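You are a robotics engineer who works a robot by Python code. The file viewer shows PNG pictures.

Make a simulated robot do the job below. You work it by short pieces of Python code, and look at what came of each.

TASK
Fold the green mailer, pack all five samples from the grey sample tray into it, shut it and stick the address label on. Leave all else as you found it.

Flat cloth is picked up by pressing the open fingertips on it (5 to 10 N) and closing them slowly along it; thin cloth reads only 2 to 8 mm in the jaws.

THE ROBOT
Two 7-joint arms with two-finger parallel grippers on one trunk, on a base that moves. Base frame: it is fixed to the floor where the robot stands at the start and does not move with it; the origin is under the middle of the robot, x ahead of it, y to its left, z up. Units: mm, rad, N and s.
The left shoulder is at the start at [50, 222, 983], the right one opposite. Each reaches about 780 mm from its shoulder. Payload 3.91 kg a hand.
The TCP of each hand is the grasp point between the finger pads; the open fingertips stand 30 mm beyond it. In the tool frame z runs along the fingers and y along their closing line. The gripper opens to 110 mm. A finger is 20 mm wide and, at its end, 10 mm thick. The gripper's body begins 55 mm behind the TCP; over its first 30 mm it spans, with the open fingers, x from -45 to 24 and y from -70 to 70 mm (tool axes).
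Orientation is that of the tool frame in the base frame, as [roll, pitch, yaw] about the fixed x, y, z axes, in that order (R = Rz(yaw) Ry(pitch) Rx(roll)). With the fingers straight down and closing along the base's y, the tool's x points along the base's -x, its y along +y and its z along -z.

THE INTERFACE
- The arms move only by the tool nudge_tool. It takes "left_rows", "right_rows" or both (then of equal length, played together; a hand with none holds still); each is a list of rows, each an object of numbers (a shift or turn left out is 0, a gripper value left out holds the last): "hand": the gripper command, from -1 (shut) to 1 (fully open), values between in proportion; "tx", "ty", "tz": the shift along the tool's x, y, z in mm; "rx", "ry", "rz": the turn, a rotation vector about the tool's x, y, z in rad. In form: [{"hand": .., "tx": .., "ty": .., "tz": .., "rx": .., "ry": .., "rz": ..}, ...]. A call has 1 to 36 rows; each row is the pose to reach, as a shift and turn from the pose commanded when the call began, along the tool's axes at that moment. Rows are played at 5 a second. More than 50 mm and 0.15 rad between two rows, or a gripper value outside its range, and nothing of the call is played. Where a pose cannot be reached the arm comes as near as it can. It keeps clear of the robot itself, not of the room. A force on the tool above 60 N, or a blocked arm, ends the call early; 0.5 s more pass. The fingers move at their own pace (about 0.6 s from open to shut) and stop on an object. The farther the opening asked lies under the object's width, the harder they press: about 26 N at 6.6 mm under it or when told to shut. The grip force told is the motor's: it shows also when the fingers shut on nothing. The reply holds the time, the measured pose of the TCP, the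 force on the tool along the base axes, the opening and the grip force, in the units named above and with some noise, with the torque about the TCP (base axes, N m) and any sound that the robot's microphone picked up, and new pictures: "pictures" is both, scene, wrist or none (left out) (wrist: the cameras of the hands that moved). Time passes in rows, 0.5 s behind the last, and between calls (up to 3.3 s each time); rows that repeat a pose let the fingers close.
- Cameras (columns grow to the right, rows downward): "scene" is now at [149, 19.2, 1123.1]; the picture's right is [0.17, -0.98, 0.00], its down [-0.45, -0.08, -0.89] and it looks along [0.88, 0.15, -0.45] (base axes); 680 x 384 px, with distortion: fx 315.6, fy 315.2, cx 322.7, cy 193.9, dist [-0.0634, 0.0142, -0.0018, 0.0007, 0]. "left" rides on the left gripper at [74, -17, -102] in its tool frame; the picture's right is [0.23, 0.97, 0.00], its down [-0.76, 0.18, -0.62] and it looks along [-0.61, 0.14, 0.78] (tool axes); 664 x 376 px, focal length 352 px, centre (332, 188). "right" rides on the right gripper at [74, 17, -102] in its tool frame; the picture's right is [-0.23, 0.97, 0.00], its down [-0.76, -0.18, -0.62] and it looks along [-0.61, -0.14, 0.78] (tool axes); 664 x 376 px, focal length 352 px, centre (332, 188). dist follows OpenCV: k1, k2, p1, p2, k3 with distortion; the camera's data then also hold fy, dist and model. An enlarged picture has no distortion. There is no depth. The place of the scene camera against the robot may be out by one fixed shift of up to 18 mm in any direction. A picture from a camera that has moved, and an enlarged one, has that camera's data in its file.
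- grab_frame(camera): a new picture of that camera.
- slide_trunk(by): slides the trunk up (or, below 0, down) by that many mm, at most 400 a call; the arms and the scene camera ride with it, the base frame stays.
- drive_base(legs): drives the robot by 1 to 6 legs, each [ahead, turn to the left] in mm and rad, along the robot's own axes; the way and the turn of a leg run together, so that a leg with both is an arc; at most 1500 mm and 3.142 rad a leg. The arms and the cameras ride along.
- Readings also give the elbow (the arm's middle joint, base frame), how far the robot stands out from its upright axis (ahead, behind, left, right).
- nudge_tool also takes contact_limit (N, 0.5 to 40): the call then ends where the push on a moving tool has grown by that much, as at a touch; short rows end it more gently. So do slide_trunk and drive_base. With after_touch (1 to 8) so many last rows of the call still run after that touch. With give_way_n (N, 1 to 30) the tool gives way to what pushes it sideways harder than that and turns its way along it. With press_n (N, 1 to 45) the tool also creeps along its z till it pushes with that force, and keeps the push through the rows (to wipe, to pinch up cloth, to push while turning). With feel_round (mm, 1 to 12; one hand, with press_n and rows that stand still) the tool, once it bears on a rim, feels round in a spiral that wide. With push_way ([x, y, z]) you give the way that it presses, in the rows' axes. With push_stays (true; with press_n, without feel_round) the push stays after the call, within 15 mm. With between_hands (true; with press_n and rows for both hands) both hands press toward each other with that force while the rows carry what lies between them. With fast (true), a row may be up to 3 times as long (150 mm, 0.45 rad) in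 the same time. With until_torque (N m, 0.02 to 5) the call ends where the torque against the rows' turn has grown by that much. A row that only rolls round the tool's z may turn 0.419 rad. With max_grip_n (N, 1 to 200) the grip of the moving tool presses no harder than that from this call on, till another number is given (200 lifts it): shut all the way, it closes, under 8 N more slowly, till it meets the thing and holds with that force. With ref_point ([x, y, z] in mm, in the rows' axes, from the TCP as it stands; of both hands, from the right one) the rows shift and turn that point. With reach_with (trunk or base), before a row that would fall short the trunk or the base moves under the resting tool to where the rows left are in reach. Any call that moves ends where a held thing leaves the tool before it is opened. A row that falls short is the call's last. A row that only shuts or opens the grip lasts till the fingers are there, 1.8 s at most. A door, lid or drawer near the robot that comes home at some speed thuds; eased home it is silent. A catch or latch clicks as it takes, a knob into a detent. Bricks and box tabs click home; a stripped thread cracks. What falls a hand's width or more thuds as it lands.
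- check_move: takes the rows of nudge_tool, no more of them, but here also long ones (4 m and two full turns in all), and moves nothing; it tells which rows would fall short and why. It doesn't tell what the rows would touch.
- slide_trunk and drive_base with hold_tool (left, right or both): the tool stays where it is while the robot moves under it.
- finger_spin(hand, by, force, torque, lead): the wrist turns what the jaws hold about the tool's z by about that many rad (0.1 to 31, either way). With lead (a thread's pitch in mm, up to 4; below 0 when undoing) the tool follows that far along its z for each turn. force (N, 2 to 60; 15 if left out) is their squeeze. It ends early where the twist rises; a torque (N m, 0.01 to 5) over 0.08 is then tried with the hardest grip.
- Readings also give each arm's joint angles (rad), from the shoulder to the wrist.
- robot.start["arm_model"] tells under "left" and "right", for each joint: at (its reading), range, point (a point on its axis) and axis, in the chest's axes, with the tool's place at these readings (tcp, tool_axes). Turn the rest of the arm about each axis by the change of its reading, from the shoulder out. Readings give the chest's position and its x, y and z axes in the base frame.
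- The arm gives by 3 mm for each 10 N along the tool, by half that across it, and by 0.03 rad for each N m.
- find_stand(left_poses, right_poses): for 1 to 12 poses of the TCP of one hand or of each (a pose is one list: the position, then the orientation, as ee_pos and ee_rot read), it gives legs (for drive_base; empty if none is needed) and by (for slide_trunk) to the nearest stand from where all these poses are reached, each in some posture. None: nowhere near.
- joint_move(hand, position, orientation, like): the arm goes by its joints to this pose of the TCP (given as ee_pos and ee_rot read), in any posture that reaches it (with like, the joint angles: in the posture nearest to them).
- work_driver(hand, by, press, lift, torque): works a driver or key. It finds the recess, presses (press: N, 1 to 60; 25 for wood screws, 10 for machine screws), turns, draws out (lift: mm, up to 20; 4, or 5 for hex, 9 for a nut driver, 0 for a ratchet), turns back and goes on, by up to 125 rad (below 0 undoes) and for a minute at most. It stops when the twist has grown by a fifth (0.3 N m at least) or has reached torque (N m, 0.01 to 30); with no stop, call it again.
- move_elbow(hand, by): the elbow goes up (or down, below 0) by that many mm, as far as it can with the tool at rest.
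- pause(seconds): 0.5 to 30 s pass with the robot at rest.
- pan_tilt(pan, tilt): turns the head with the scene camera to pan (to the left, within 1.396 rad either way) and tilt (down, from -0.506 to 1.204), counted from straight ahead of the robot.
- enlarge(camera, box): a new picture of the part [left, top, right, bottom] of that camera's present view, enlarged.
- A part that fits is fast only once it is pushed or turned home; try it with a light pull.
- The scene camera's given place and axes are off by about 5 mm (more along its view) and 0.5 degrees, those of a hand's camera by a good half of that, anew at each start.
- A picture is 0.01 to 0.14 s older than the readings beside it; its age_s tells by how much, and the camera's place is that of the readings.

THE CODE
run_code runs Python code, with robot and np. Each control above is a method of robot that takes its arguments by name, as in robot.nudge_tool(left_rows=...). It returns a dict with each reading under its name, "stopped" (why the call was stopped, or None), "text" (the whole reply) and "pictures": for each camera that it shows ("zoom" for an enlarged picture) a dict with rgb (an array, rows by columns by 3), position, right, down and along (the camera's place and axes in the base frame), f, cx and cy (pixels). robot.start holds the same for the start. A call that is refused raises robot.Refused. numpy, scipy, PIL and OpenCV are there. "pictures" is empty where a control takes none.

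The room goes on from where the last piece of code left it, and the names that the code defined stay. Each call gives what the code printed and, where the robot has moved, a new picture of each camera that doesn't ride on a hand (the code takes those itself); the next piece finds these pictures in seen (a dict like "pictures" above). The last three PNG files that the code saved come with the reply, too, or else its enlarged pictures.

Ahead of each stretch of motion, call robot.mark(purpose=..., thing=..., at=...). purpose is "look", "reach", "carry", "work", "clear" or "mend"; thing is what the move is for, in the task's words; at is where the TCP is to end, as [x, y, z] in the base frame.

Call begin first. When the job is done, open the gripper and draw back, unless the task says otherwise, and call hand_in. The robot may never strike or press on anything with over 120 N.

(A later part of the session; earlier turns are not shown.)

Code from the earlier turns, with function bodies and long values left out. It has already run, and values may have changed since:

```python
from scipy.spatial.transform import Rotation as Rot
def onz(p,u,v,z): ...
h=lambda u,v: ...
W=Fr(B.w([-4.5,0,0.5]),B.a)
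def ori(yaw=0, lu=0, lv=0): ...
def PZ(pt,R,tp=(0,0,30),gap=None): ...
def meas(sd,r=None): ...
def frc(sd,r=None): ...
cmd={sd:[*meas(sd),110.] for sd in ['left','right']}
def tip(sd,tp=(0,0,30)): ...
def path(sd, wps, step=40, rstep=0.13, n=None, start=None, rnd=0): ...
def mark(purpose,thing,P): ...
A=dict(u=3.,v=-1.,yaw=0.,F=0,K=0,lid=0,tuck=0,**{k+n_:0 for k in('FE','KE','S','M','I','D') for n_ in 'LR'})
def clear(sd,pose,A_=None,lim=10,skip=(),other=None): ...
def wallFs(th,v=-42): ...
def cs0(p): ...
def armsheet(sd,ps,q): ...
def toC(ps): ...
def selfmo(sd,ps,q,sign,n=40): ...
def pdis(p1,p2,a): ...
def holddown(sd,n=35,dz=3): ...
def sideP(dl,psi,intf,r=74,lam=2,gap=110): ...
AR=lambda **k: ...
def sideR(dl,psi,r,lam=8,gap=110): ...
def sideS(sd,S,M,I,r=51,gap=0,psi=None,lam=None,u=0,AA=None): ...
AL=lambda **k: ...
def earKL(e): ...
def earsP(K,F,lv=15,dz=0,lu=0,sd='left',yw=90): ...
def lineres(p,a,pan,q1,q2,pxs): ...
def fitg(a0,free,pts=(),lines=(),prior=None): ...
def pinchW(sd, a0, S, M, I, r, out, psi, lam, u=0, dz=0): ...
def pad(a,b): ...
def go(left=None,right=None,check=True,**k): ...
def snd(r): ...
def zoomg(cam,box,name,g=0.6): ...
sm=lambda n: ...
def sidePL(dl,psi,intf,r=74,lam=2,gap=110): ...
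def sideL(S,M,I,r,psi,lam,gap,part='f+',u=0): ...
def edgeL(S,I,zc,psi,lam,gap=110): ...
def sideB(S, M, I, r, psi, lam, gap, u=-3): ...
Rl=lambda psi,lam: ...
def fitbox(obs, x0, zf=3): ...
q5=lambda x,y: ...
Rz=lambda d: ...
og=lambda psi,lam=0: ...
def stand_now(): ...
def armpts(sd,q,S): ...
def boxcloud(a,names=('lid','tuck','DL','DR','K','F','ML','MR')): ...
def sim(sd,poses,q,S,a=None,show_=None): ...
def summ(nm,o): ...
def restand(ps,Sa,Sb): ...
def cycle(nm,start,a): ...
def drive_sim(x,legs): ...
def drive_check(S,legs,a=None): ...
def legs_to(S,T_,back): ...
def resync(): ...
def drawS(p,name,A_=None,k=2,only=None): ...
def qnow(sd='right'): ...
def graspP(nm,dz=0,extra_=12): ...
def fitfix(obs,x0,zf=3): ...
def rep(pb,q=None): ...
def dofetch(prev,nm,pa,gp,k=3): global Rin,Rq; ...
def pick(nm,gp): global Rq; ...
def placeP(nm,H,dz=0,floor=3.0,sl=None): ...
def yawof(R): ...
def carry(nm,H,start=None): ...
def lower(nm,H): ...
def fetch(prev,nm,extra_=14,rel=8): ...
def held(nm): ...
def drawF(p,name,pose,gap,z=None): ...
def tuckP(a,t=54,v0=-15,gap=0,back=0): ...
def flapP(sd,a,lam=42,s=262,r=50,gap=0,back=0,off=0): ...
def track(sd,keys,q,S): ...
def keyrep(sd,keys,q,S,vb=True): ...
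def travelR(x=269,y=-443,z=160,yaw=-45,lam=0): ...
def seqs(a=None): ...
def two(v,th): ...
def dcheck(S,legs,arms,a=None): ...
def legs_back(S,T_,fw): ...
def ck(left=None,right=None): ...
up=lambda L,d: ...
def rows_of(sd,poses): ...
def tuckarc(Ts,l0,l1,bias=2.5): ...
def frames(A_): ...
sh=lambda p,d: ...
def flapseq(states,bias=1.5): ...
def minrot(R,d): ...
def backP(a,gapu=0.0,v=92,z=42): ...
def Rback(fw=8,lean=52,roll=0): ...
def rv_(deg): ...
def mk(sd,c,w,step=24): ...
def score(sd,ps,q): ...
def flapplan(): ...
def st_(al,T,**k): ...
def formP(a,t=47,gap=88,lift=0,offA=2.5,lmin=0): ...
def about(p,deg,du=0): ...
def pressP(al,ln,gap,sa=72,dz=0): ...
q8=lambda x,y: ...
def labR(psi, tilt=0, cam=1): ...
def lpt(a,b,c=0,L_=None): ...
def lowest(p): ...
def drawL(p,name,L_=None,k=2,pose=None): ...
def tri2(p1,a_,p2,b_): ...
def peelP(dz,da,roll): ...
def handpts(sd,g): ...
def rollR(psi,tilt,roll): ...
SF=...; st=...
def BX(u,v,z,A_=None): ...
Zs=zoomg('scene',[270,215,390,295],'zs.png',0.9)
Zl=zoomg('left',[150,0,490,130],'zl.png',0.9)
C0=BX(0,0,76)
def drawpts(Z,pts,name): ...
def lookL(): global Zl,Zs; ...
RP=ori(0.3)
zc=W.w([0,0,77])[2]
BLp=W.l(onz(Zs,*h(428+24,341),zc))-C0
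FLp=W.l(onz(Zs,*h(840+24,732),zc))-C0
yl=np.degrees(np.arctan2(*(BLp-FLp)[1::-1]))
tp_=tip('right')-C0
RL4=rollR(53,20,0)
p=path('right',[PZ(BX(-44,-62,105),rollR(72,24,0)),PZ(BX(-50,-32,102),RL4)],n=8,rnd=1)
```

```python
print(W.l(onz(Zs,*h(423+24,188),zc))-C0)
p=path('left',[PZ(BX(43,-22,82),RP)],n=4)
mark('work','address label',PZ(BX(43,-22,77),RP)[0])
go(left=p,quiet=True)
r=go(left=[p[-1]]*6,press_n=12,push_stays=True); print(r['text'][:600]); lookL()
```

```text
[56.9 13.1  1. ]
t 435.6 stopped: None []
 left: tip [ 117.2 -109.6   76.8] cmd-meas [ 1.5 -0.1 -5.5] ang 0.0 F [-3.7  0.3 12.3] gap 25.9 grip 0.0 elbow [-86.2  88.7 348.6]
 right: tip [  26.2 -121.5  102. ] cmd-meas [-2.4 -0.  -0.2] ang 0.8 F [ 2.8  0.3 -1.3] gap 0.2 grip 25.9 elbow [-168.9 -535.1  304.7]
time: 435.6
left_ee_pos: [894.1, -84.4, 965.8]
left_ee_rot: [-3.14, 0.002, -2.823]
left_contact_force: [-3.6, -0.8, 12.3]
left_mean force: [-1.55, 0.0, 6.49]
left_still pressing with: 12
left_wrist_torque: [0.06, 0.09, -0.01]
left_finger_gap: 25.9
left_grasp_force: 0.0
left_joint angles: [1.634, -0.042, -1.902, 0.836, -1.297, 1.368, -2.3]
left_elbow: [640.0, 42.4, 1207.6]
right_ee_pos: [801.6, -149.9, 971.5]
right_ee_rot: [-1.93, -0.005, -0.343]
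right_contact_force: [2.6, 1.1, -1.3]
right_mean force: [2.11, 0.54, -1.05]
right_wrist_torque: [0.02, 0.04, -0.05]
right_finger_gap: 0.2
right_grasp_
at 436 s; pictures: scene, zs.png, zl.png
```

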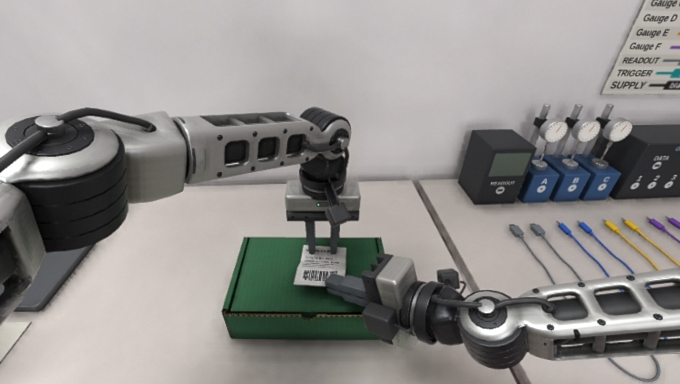

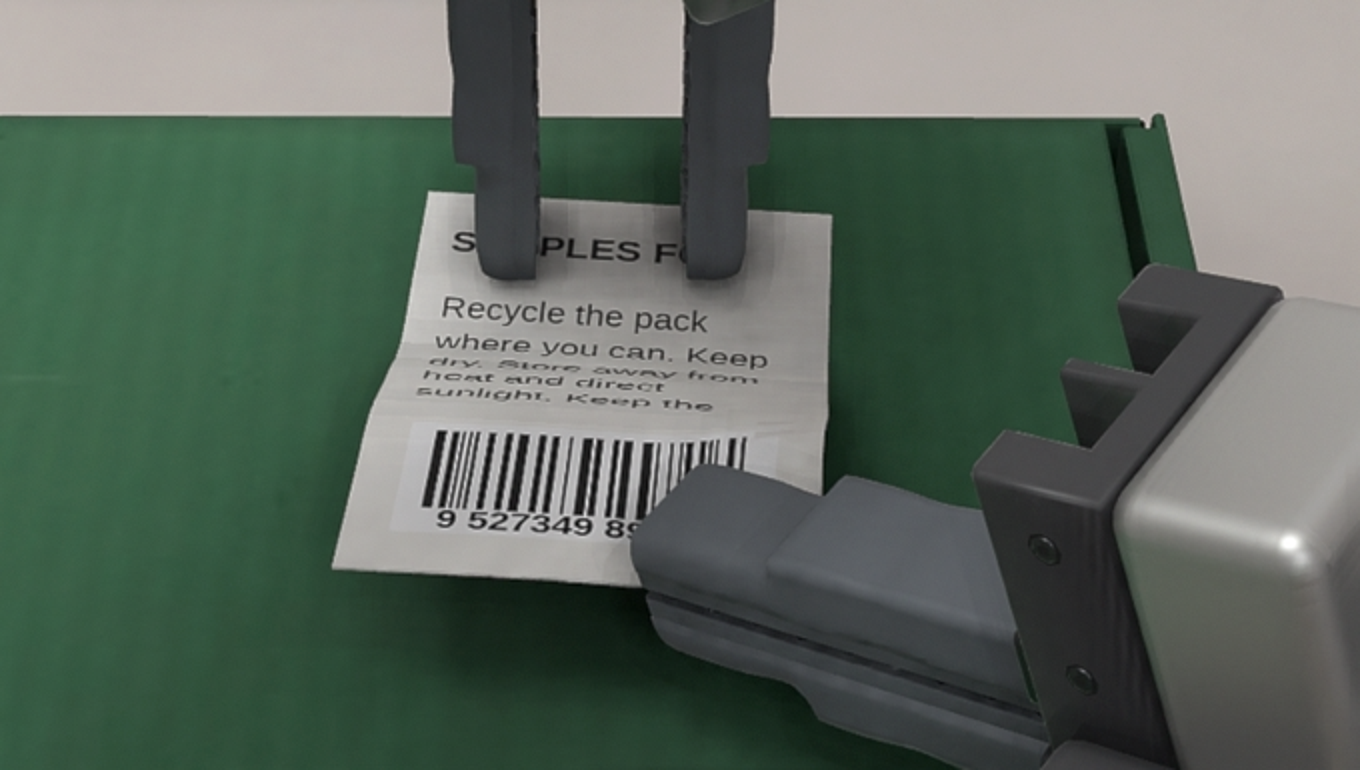

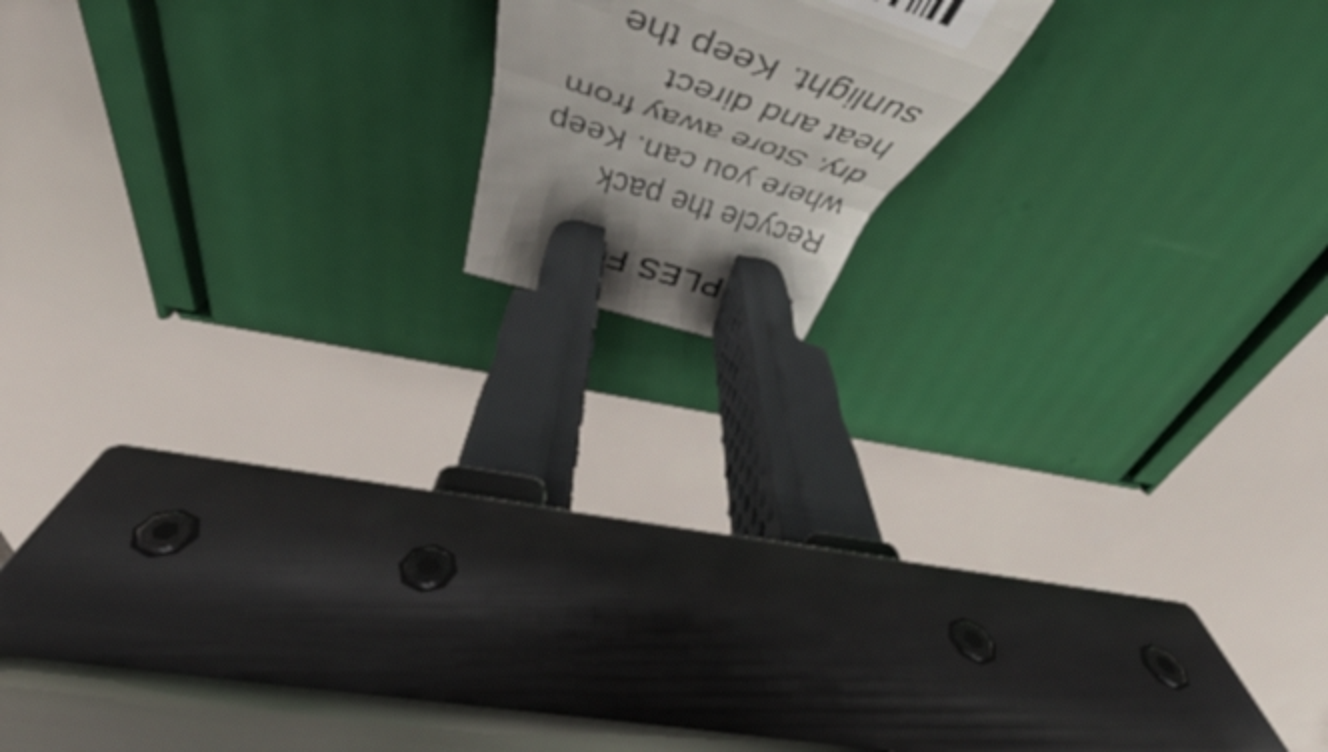

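```python
P0=cmd['right'][0].copy()
p=[(P0,RL4,15)]*2
p+=path('right',[PZ(BX(-78,-42,106),RL4,gap=15)],n=5,start=p[-1])
for q in p: print(clear('right',q,A),end=' ')
mark('clear','address label',p[-1][0])
r=go(right=p,contact_limit=8); print([l for l in r['text'].split('\n') if 'press' in l]); lookL()
```

```text
['body-F 7', 'body-FER 7'] ['body-F 7', 'body-FER 7'] [] [] [] [] [] t 438.7 stopped: None []
 left: tip [ 117.4 -109.7   76.7] cmd-meas [ 1.4 -0.  -5.4] ang 0.3 F [-3.1  1.3 11.3] gap 25.9 grip 0.0 elbow [-86.2  88.7 348.6]
 right: tip [  -2.  -130.6  106. ] cmd-meas [-2.1 -1.  -0.2] ang 0.7 F [-0.1 -0.1  0.7] gap 14.2 grip 0.2 elbow [-179.3 -551.3  303.5]
['left_still pressing with: 12']
at 439 s; pictures: scene, zs.png, zl.png
```

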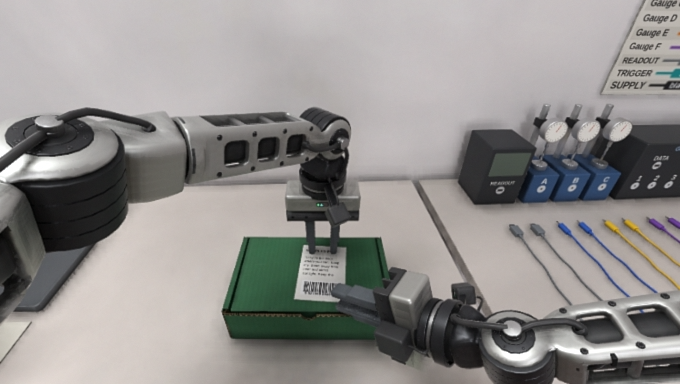

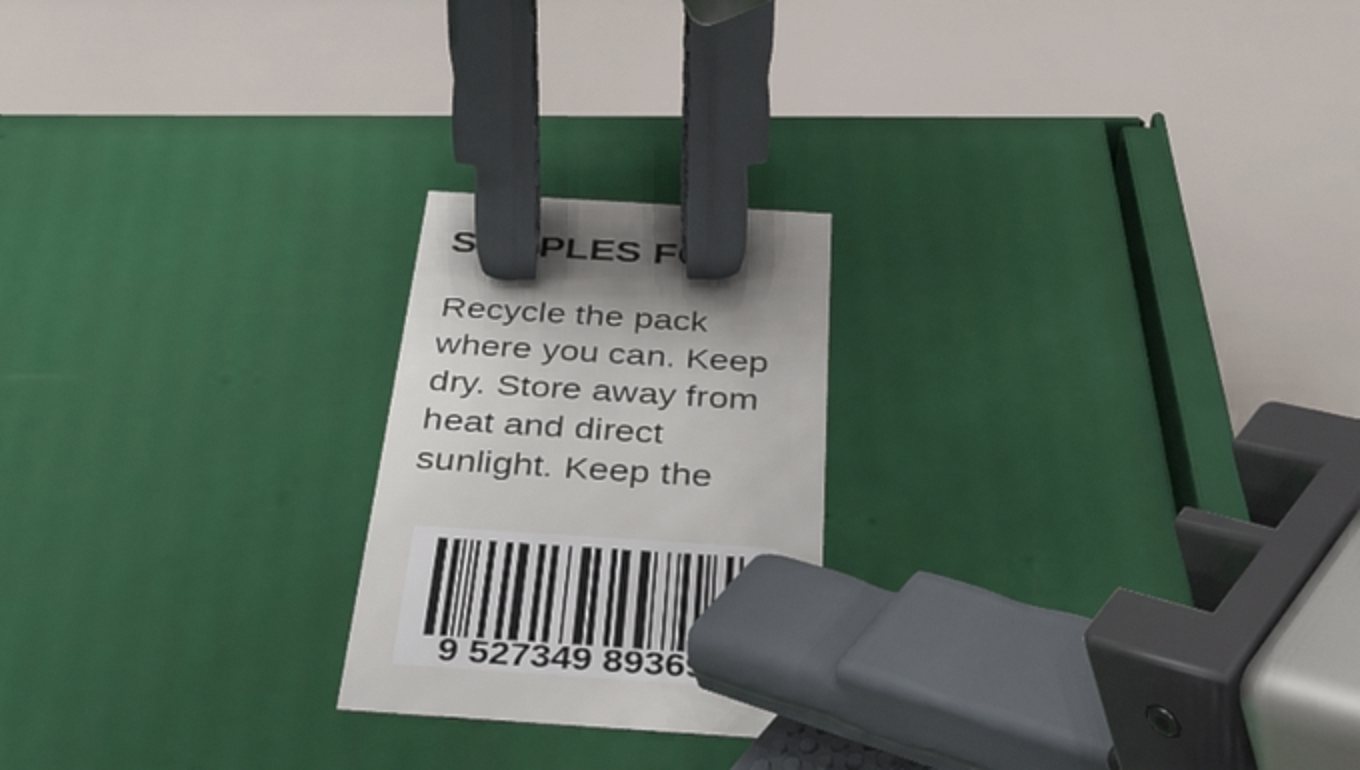

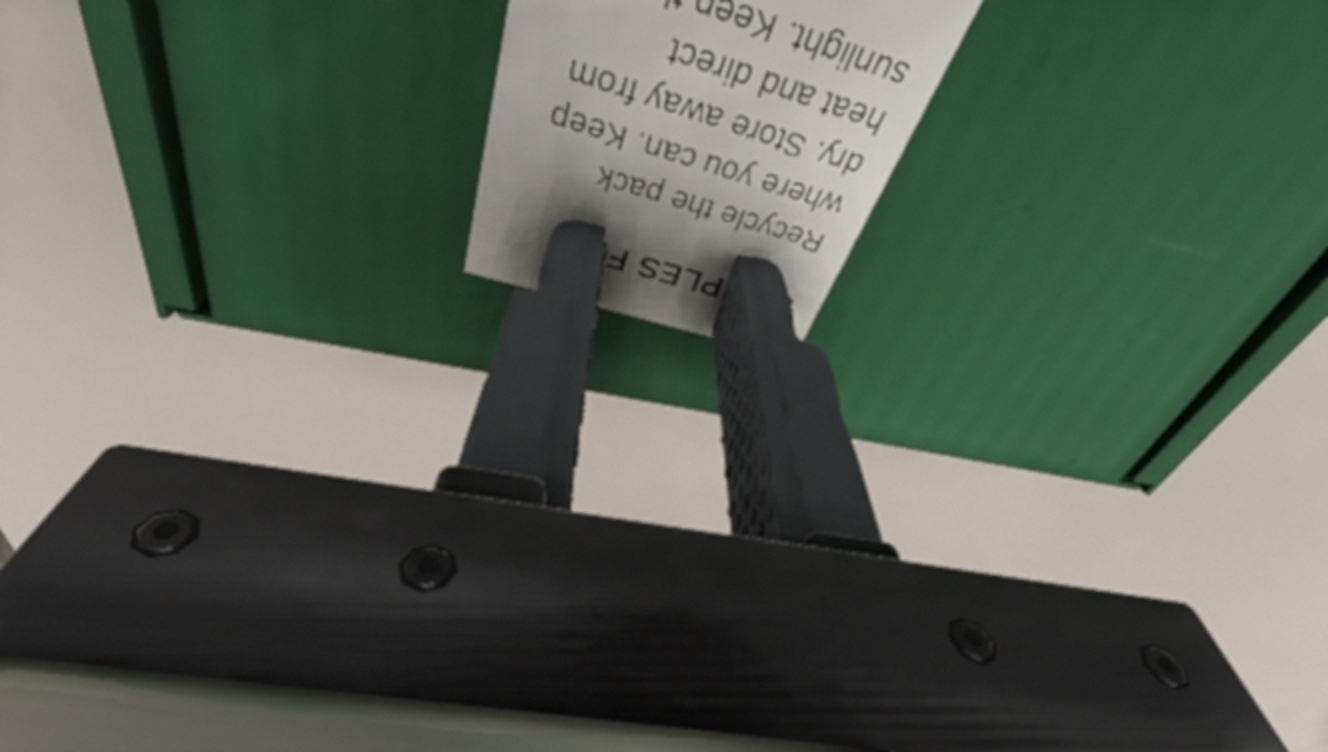

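```python
cn={nm:W.l(onz(Zs,*h(a[0]+24,a[1]),zc))-C0 for nm,a in [('BL',(428,191)),('BR',(832,213)),('FL',(337,709))]}
print(cn); ly=np.degrees(np.arctan2(*(cn['BL']-cn['FL'])[1::-1])); print(ly)
LC=(cn['BR']+cn['FL'])/2; LC[2]=0; print(LC)
def LP(s,z,t=0): return C0*[1,1,0]+LC+Rz(ly)@[s,t,z]
RP2=ori(ly)
pR=path('right',[PZ(BX(-110,-75,135),RL4,gap=30),PZ(BX(-220,-200,205),rollR(53,30,0),gap=70)],n=8,rnd=1)
summ('r',sim('right',pR,qnow('right'),SF,A))
c=cmd['left']
pL=[(c[0]+[0,0,7],c[1],26),(c[0]+[-2,0,13],c[1],26)]
pL+=path('left',[PZ(LP(23,83),RP2,gap=26)],n=3,start=pL[-1])
print([clear('left',a,A,other=b,skip=('lid',)) for a,b in zip(*pad(pL,pR))])
mark('work','address label',PZ(LP(23,77),RP2)[0])
go(pL,pR); lookL()
```

```text
{'BL': array([56. , 12.5,  1. ]), 'BR': array([ 50.5, -62.9,   1. ]), 'FL': array([-59.2,  20.9,   1. ])}
-4.209696849696655
[ -4.3 -21.    0. ]
r          err  59.3 sheet  527 box  160 hbox   29 lim 0.02 zmin  109 elbow [-456. -567.  171.] q [2.61, 2.26, -2.39, 2.49, 1.83, -1.18, -2.09]
[[], [], [], [], [], [], [], []]
right hand would fall short: row 4, 5, 6, 7, 8 (row 4: joint 4 at its end (1 is at the shoulder); short by 14.0 mm and 0.017 rad; the last pose is in reach with the trunk moved by -200.0 mm; with reach_with the robot looks for a place from which the rows are in reach)
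Traceback (most recent call last):
  File "code281", line 13, in <module>
    go(pL,pR); lookL()
    ~~^^^^^^^
  File "code108", line 5, in go
    if check: chk(left,right)
              ~~~^^^^^^^^^^^^
  File "code47", line 9, in chk
    if strict: raise RuntimeError('out of reach')
               ^^^^^^^^^^^^^^^^^^^^^^^^^^^^^^^^^^
RuntimeError: out of reach
at 439 s; pictures: scene
```

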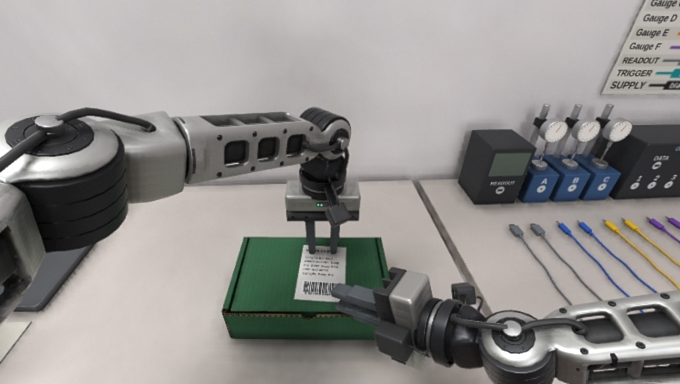

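```python
pR=path('right',[PZ(BX(-85,-85,140),RL4,gap=30),PZ(BX(-90,-230,195),rollR(62,26,0),gap=70)],n=7,rnd=1)
summ('r',sim('right',pR,qnow('right'),SF,A))
print([clear('right',b,A,other=a) for a,b in zip(*pad(pL,pR))])
mark('work','address label',PZ(LP(23,77),RP2)[0])
go(pL,pR); lookL()
```

```text
r          err   0.3 sheet  534 box  156 hbox   31 lim 0.02 zmin  150 elbow [-362. -626.  326.] q [2.36, 1.59, -2.51, 2.12, -0.74, 0.61, 0.5]
[[], [], [], [], [], [], []]
t 441.1 stopped: None []
 left: tip [  92.5 -111.8   82.6] cmd-meas [-0.4  0.2  0.4] ang 0.2 F [-0.1  0.8 -1.1] gap 26.1 grip 0.1 elbow [-85.5 106.2 360.9]
 right: tip [ -14.2 -319.   194.9] cmd-meas [-1.  -0.6  0.2] ang 0.3 F [ 0.3 -1.4 -0.4] gap 69.7 grip 0.0 elbow [-361.6 -625.9  330.2]
at 441 s; pictures: scene, zs.png, zl.png
```

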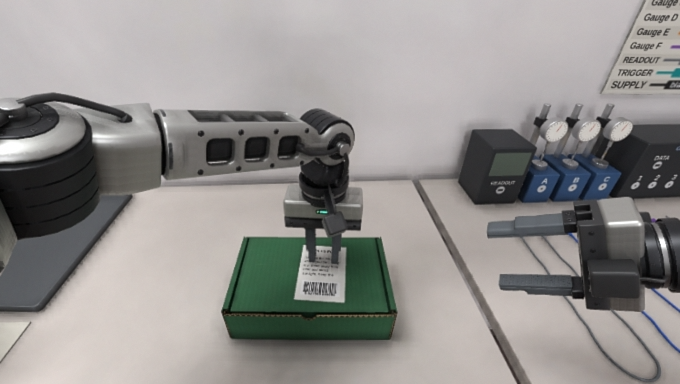

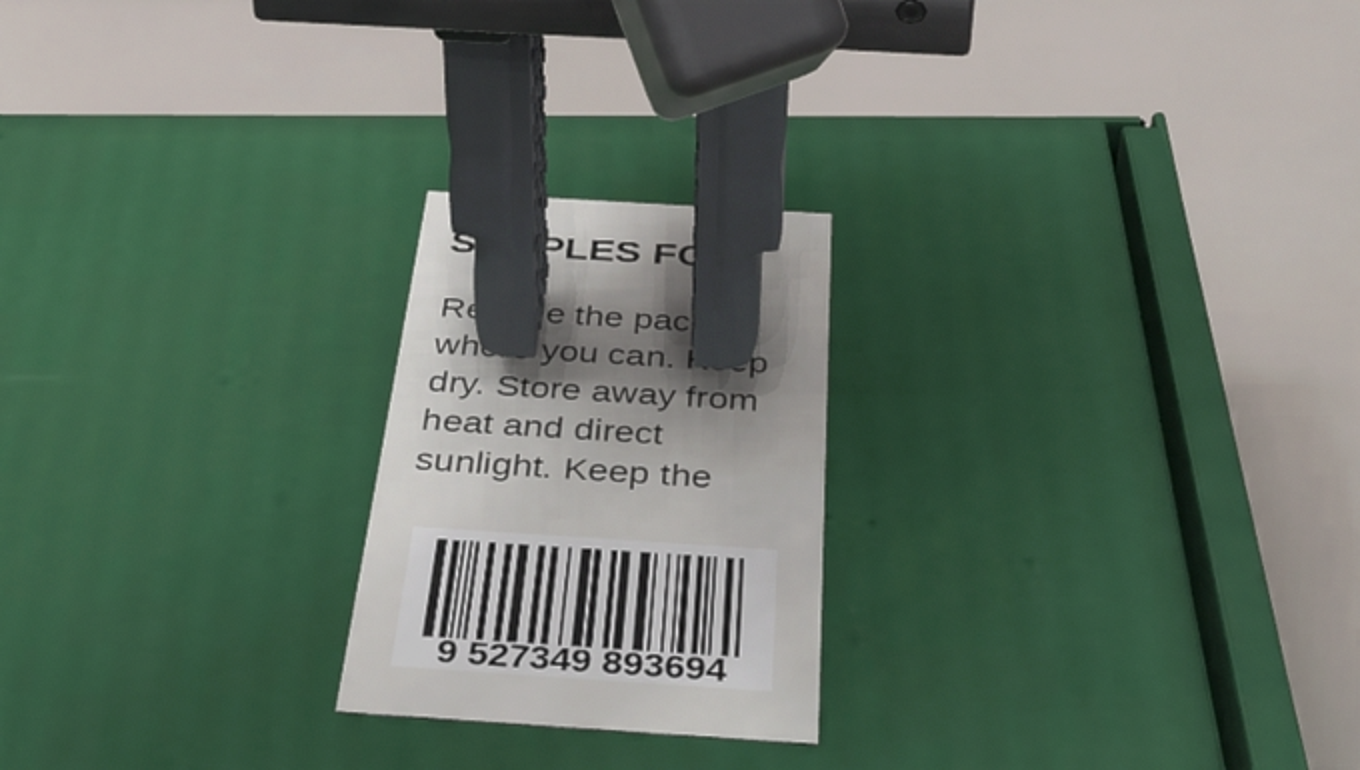

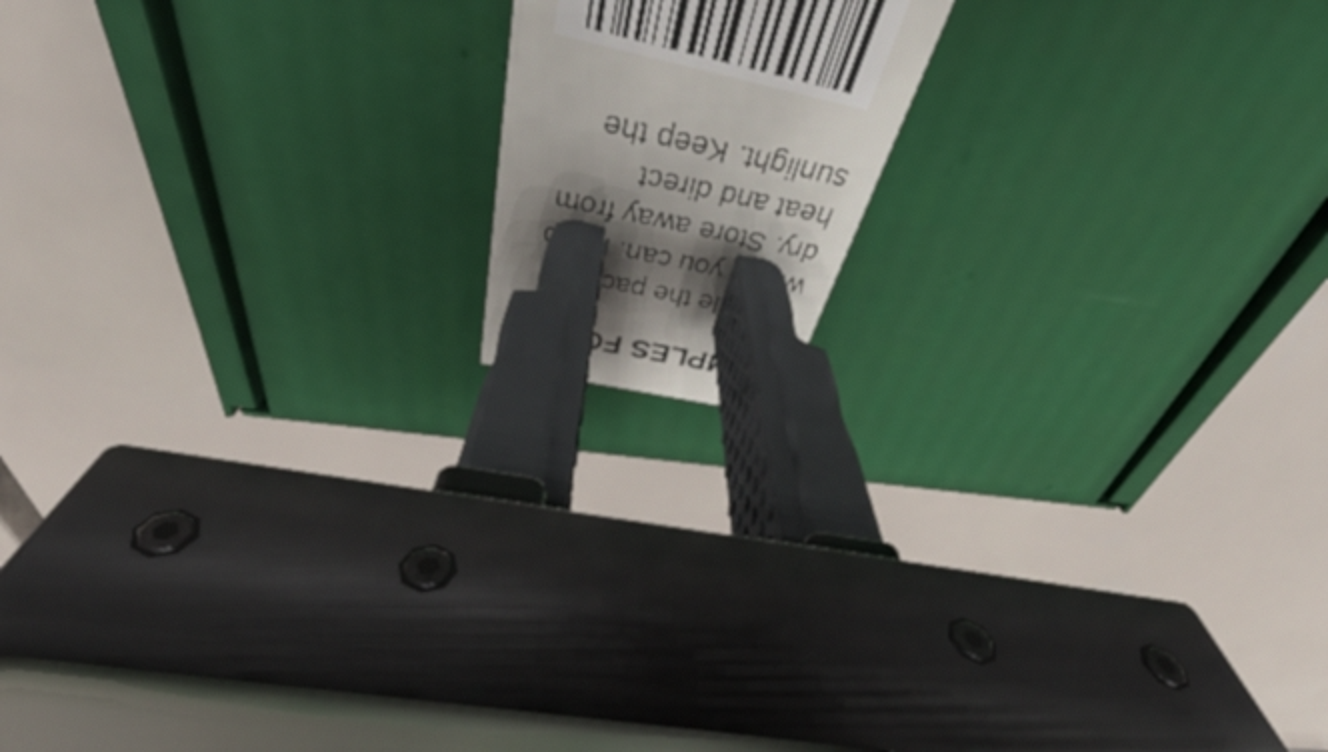

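```python
def dabrows(s,z,first=False):
    c=cmd['left']; up=[]
    if not first:
        up=[(np.r_[c[0][:2],c[0][2]+6],RP2,26),(np.r_[c[0][:2],110.5],RP2,26),PZ(LP(s+10,83.5),RP2,gap=26),PZ(LP(s,81),RP2,gap=26)]
    return up+[PZ(LP(s,77),RP2,gap=26),PZ(LP(s,(77+z)/2),RP2,gap=26)]+[PZ(LP(s,z),RP2,gap=26)]*3
mark('work','address label',PZ(LP(23,77),RP2)[0])
r=go(left=dabrows(23,70.5,True))
print([l for l in r['text'].split('\n') if 'mean' in l or 'sound' in l])
lookL()
```

```text
t 442.2 stopped: None []
 left: tip [  92.4 -112.    76.1] cmd-meas [-0.2  0.4 -5.6] ang 0.3 F [-1.9  1.6 12. ] gap 26.1 grip 0.4 elbow [-85.6 106.1 356.7]
 right: tip [ -14.7 -318.8  195.8] cmd-meas [-0.4 -0.7 -0.7] ang 0.4 F [-0.3  0.9  0.2] gap 69.7 grip 0.1 elbow [-361.6 -625.9  330.2]
['left_mean force: [-1.73, 0.02, 12.15]', 'right_mean force: [0.27, 0.36, -0.43]']
at 442 s; pictures: scene, zs.png, zl.png
```

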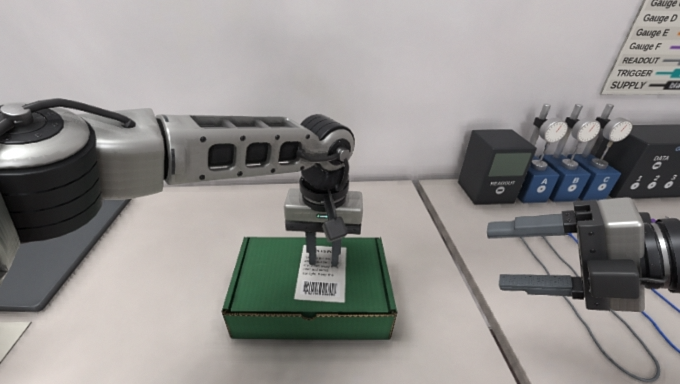

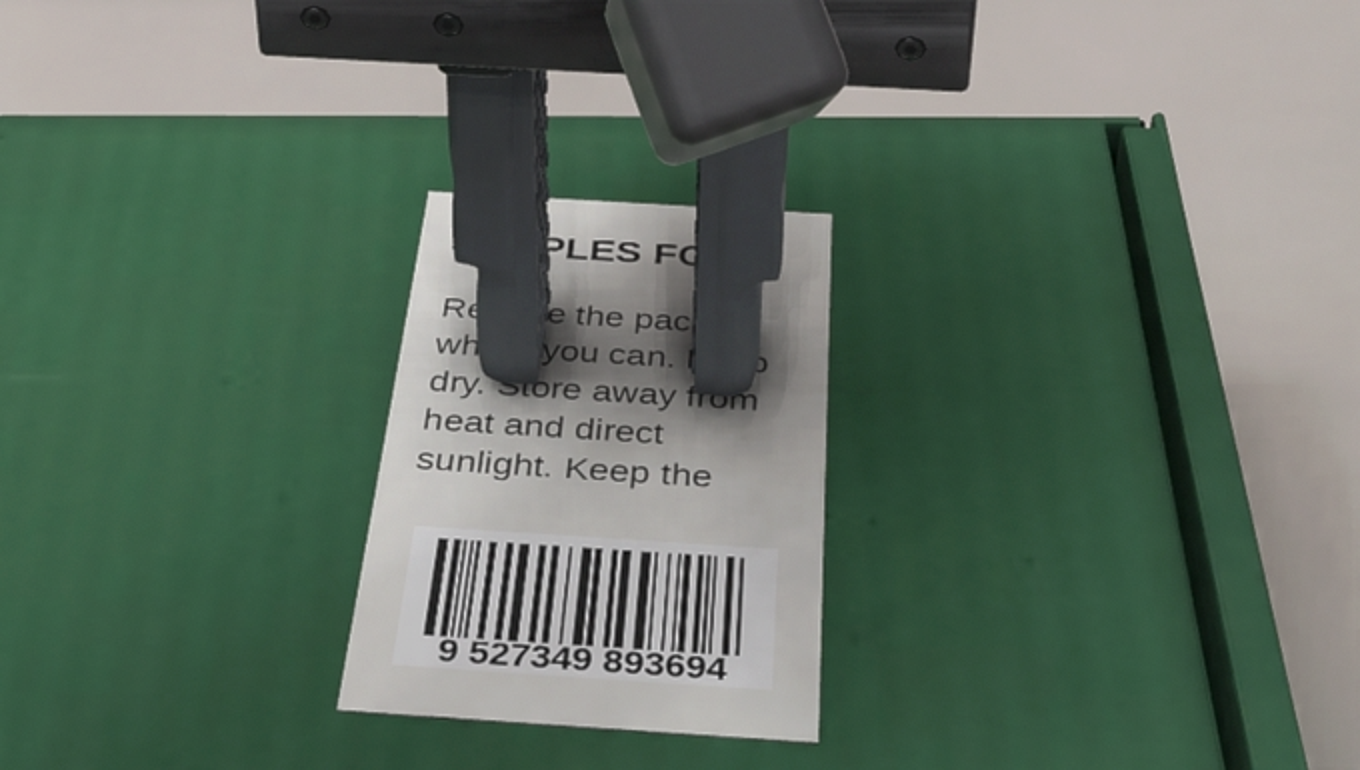

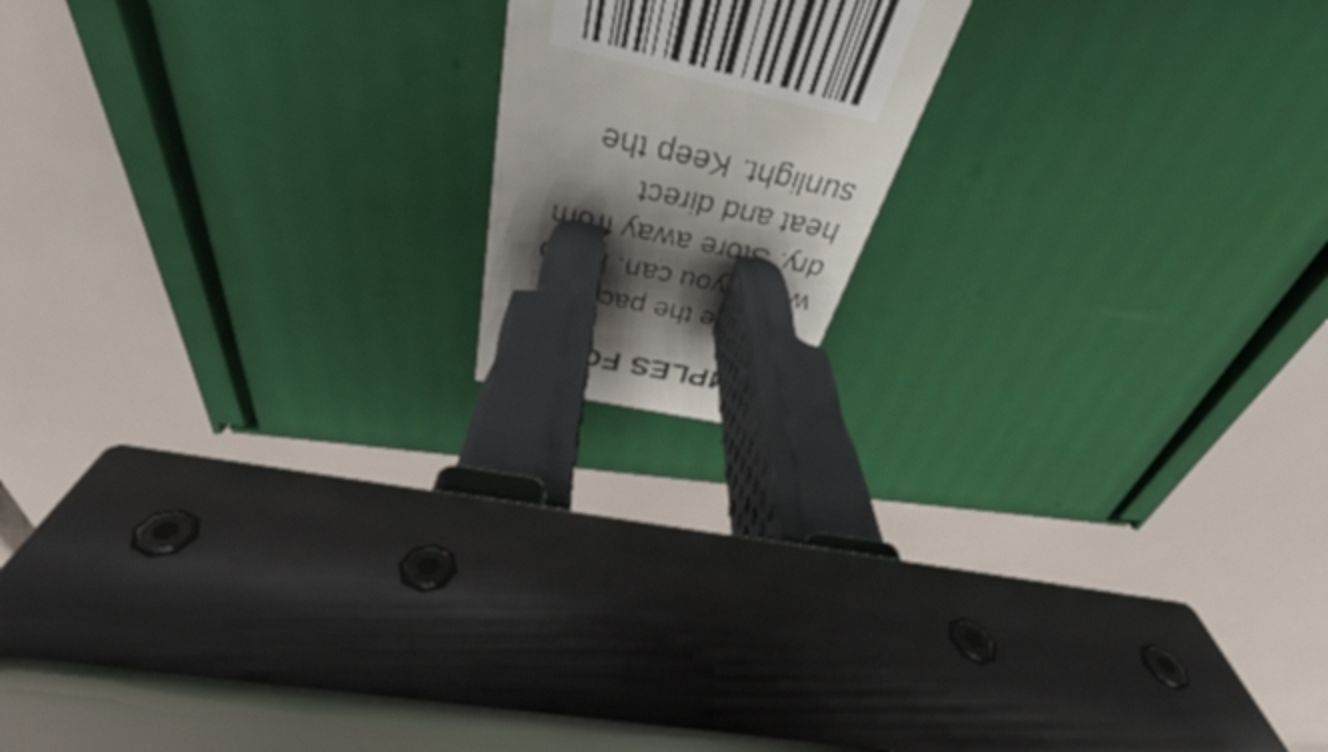

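```python
RP2=ori(ly,-1.3,0)
for s,z in [(-1,68.3),(-24,67.7),(-46,67.2)]:
    mark('work','address label',PZ(LP(s,76),RP2)[0])
    r=go(left=dabrows(s,z),quiet=True); print(s,tip('left')-C0,frc('left'),[l for l in r['text'].split('\n') if 'left_mean' in l or 'sound' in l])
    if r['stopped'] or frc('left')[2]>28: break
lookL()
```

```text
-1 [ -5.6 -19.9  -1.1] [-1.7  1.9 12.9] ['left_mean force: [-2.51, 1.6, 13.13]']
-24 [-30.8 -19.   -1.3] [-3.1  3.4 13.1] ['left_mean force: [-4.58, 0.88, 13.42]']
-46 [-52.  -17.8  -2.5] [-1.5  2.1 12.9] ['left_mean force: [-2.22, 1.58, 12.76]']
at 448 s; pictures: scene, zs.png, zl.png
```

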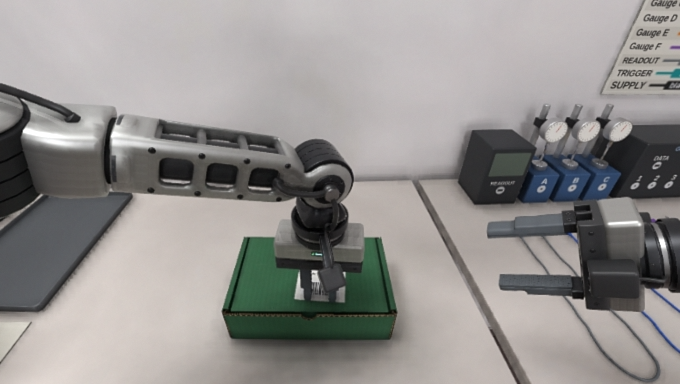

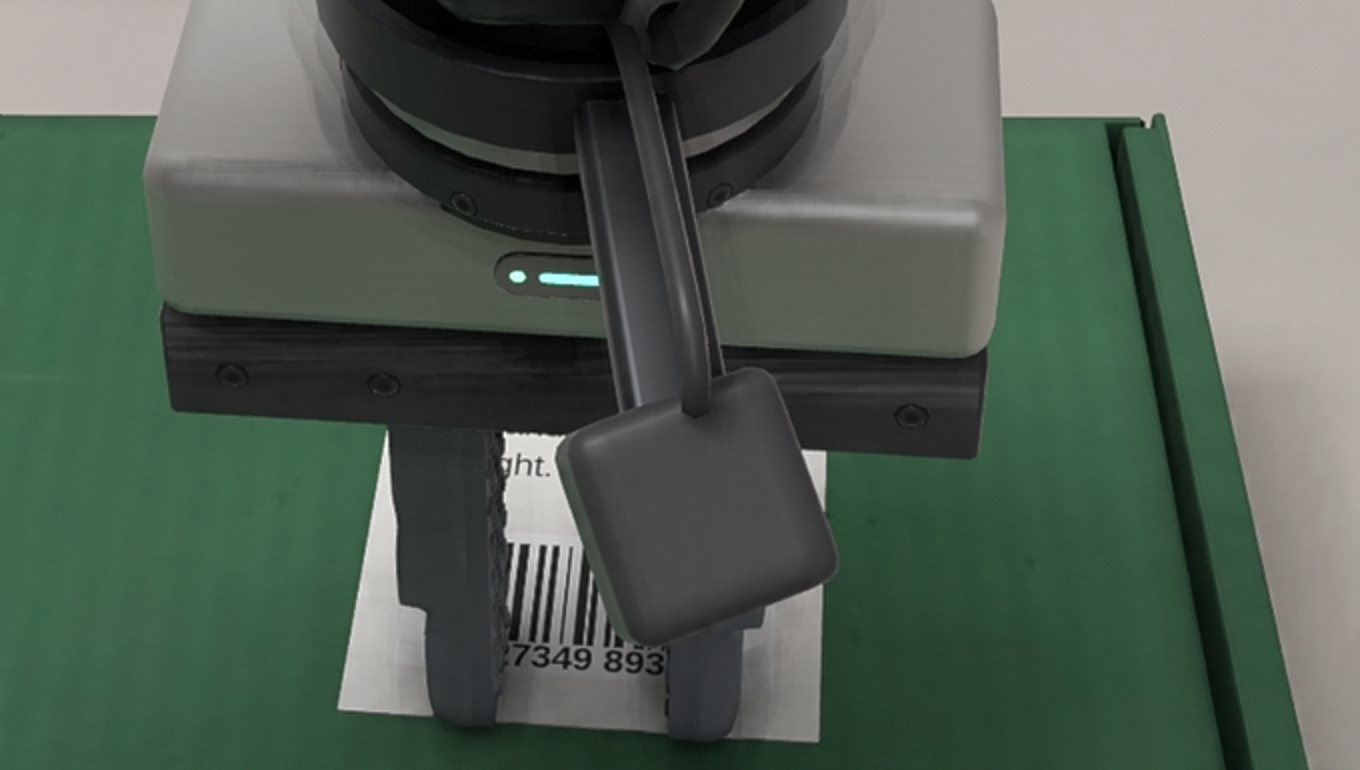

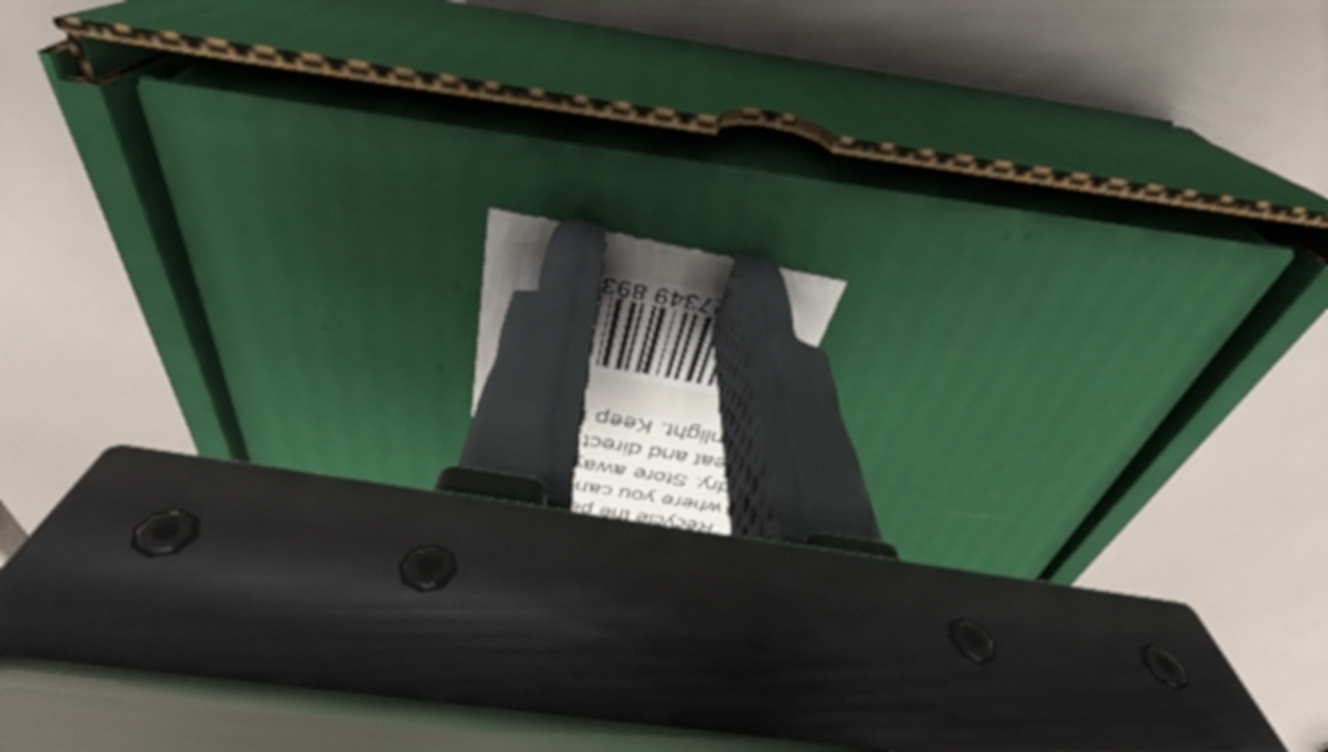

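```python
def cop(r=None):
    r=r or st; F=frc('left',r); T=W.R.T@np.array(r['left_wrist_torque']); T2=T-np.cross([0,0,-.03],F)
    return np.array([-T2[1],T2[0]])/F[2]*1000,F,T
print(cop()); print(Rot.from_matrix(meas('left')[1]@RP2.T).as_rotvec())
print(st['text'][:500])
Z3=zoomg('left',[225,85,445,195],'z3.png',0.8)
```

```text
(array([11.2, -4. ]), array([-1.5,  2.1, 12.9]), array([ 0. , -0.1,  0. ]))
[ 0. -0.  0.]
time: 447.9
left_ee_pos: [801.4, -111.2, 962.5]
left_ee_rot: [3.138, 0.026, -2.903]
left_contact_force: [-2.1, 1.5, 12.9]
left_mean force: [-2.22, 1.58, 12.76]
left_wrist_torque: [0.04, -0.09, 0.0]
left_finger_gap: 25.9
left_grasp_force: 0.0
left_joint angles: [1.724, 0.164, -1.92, 1.471, -1.407, 1.262, -1.96]
left_elbow: [619.3, 95.1, 1235.6]
right_ee_pos: [827.3, -350.2, 1068.2]
right_ee_rot: [-2.023, -0.004, -0.185]
right_contact_force: [-0.8, -0.7, 0.0]
right_mean force: [-0.13, 0.0, 0.06]
r
at 448 s; pictures: z3.png
```

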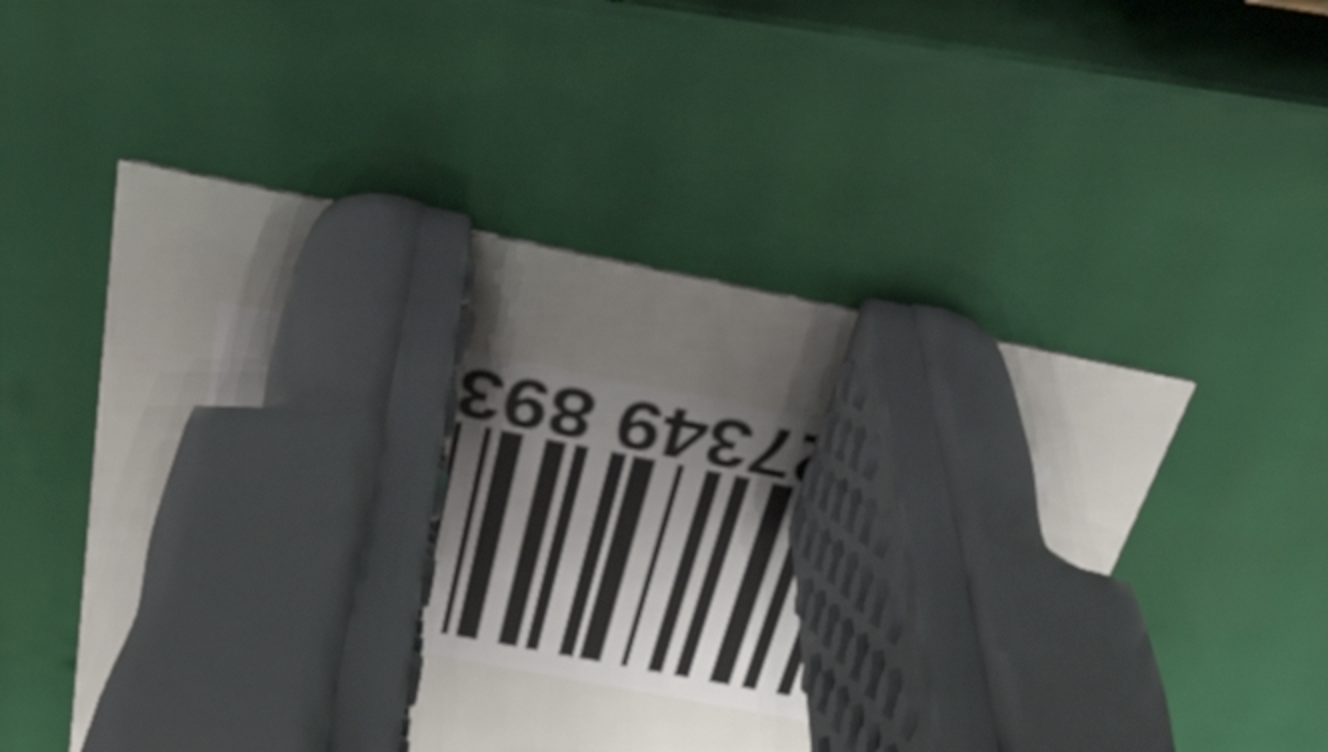

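```python
Zs0=zoomg('scene',[210,220,410,345],'zs0.png',0.9)
p=[PZ(LP(-46,70),RP2,gap=26),PZ(LP(-46,72.2),RP2,gap=26)]+[PZ(LP(-46+d,72.2+d*.026),RP2,gap=26) for d in (3,6,9,12,15)]
mark('work','address label',p[-1][0])
r=go(left=p)
Zs1=zoomg('scene',[210,220,410,345],'zs1.png',0.9)
Z3=zoomg('left',[200,30,480,195],'z3.png',0.8)
```

```text
t 449.8 stopped: None []
 left: tip [  36.8 -109.2   73.4] cmd-meas [ 1.3  1.5 -0.8] ang 0.2 F [-3.1  1.4  6.2] gap 26.2 grip 0.0 elbow [-92.2 141.  373.3]
 right: tip [ -14.3 -318.8  196.1] cmd-meas [-0.8 -0.7 -1. ] ang 0.4 F [0.6 0.4 0. ] gap 69.7 grip 0.1 elbow [-363.1 -627.8  333.3]
at 450 s; pictures: scene, zs0.png, zs1.png, z3.png
```

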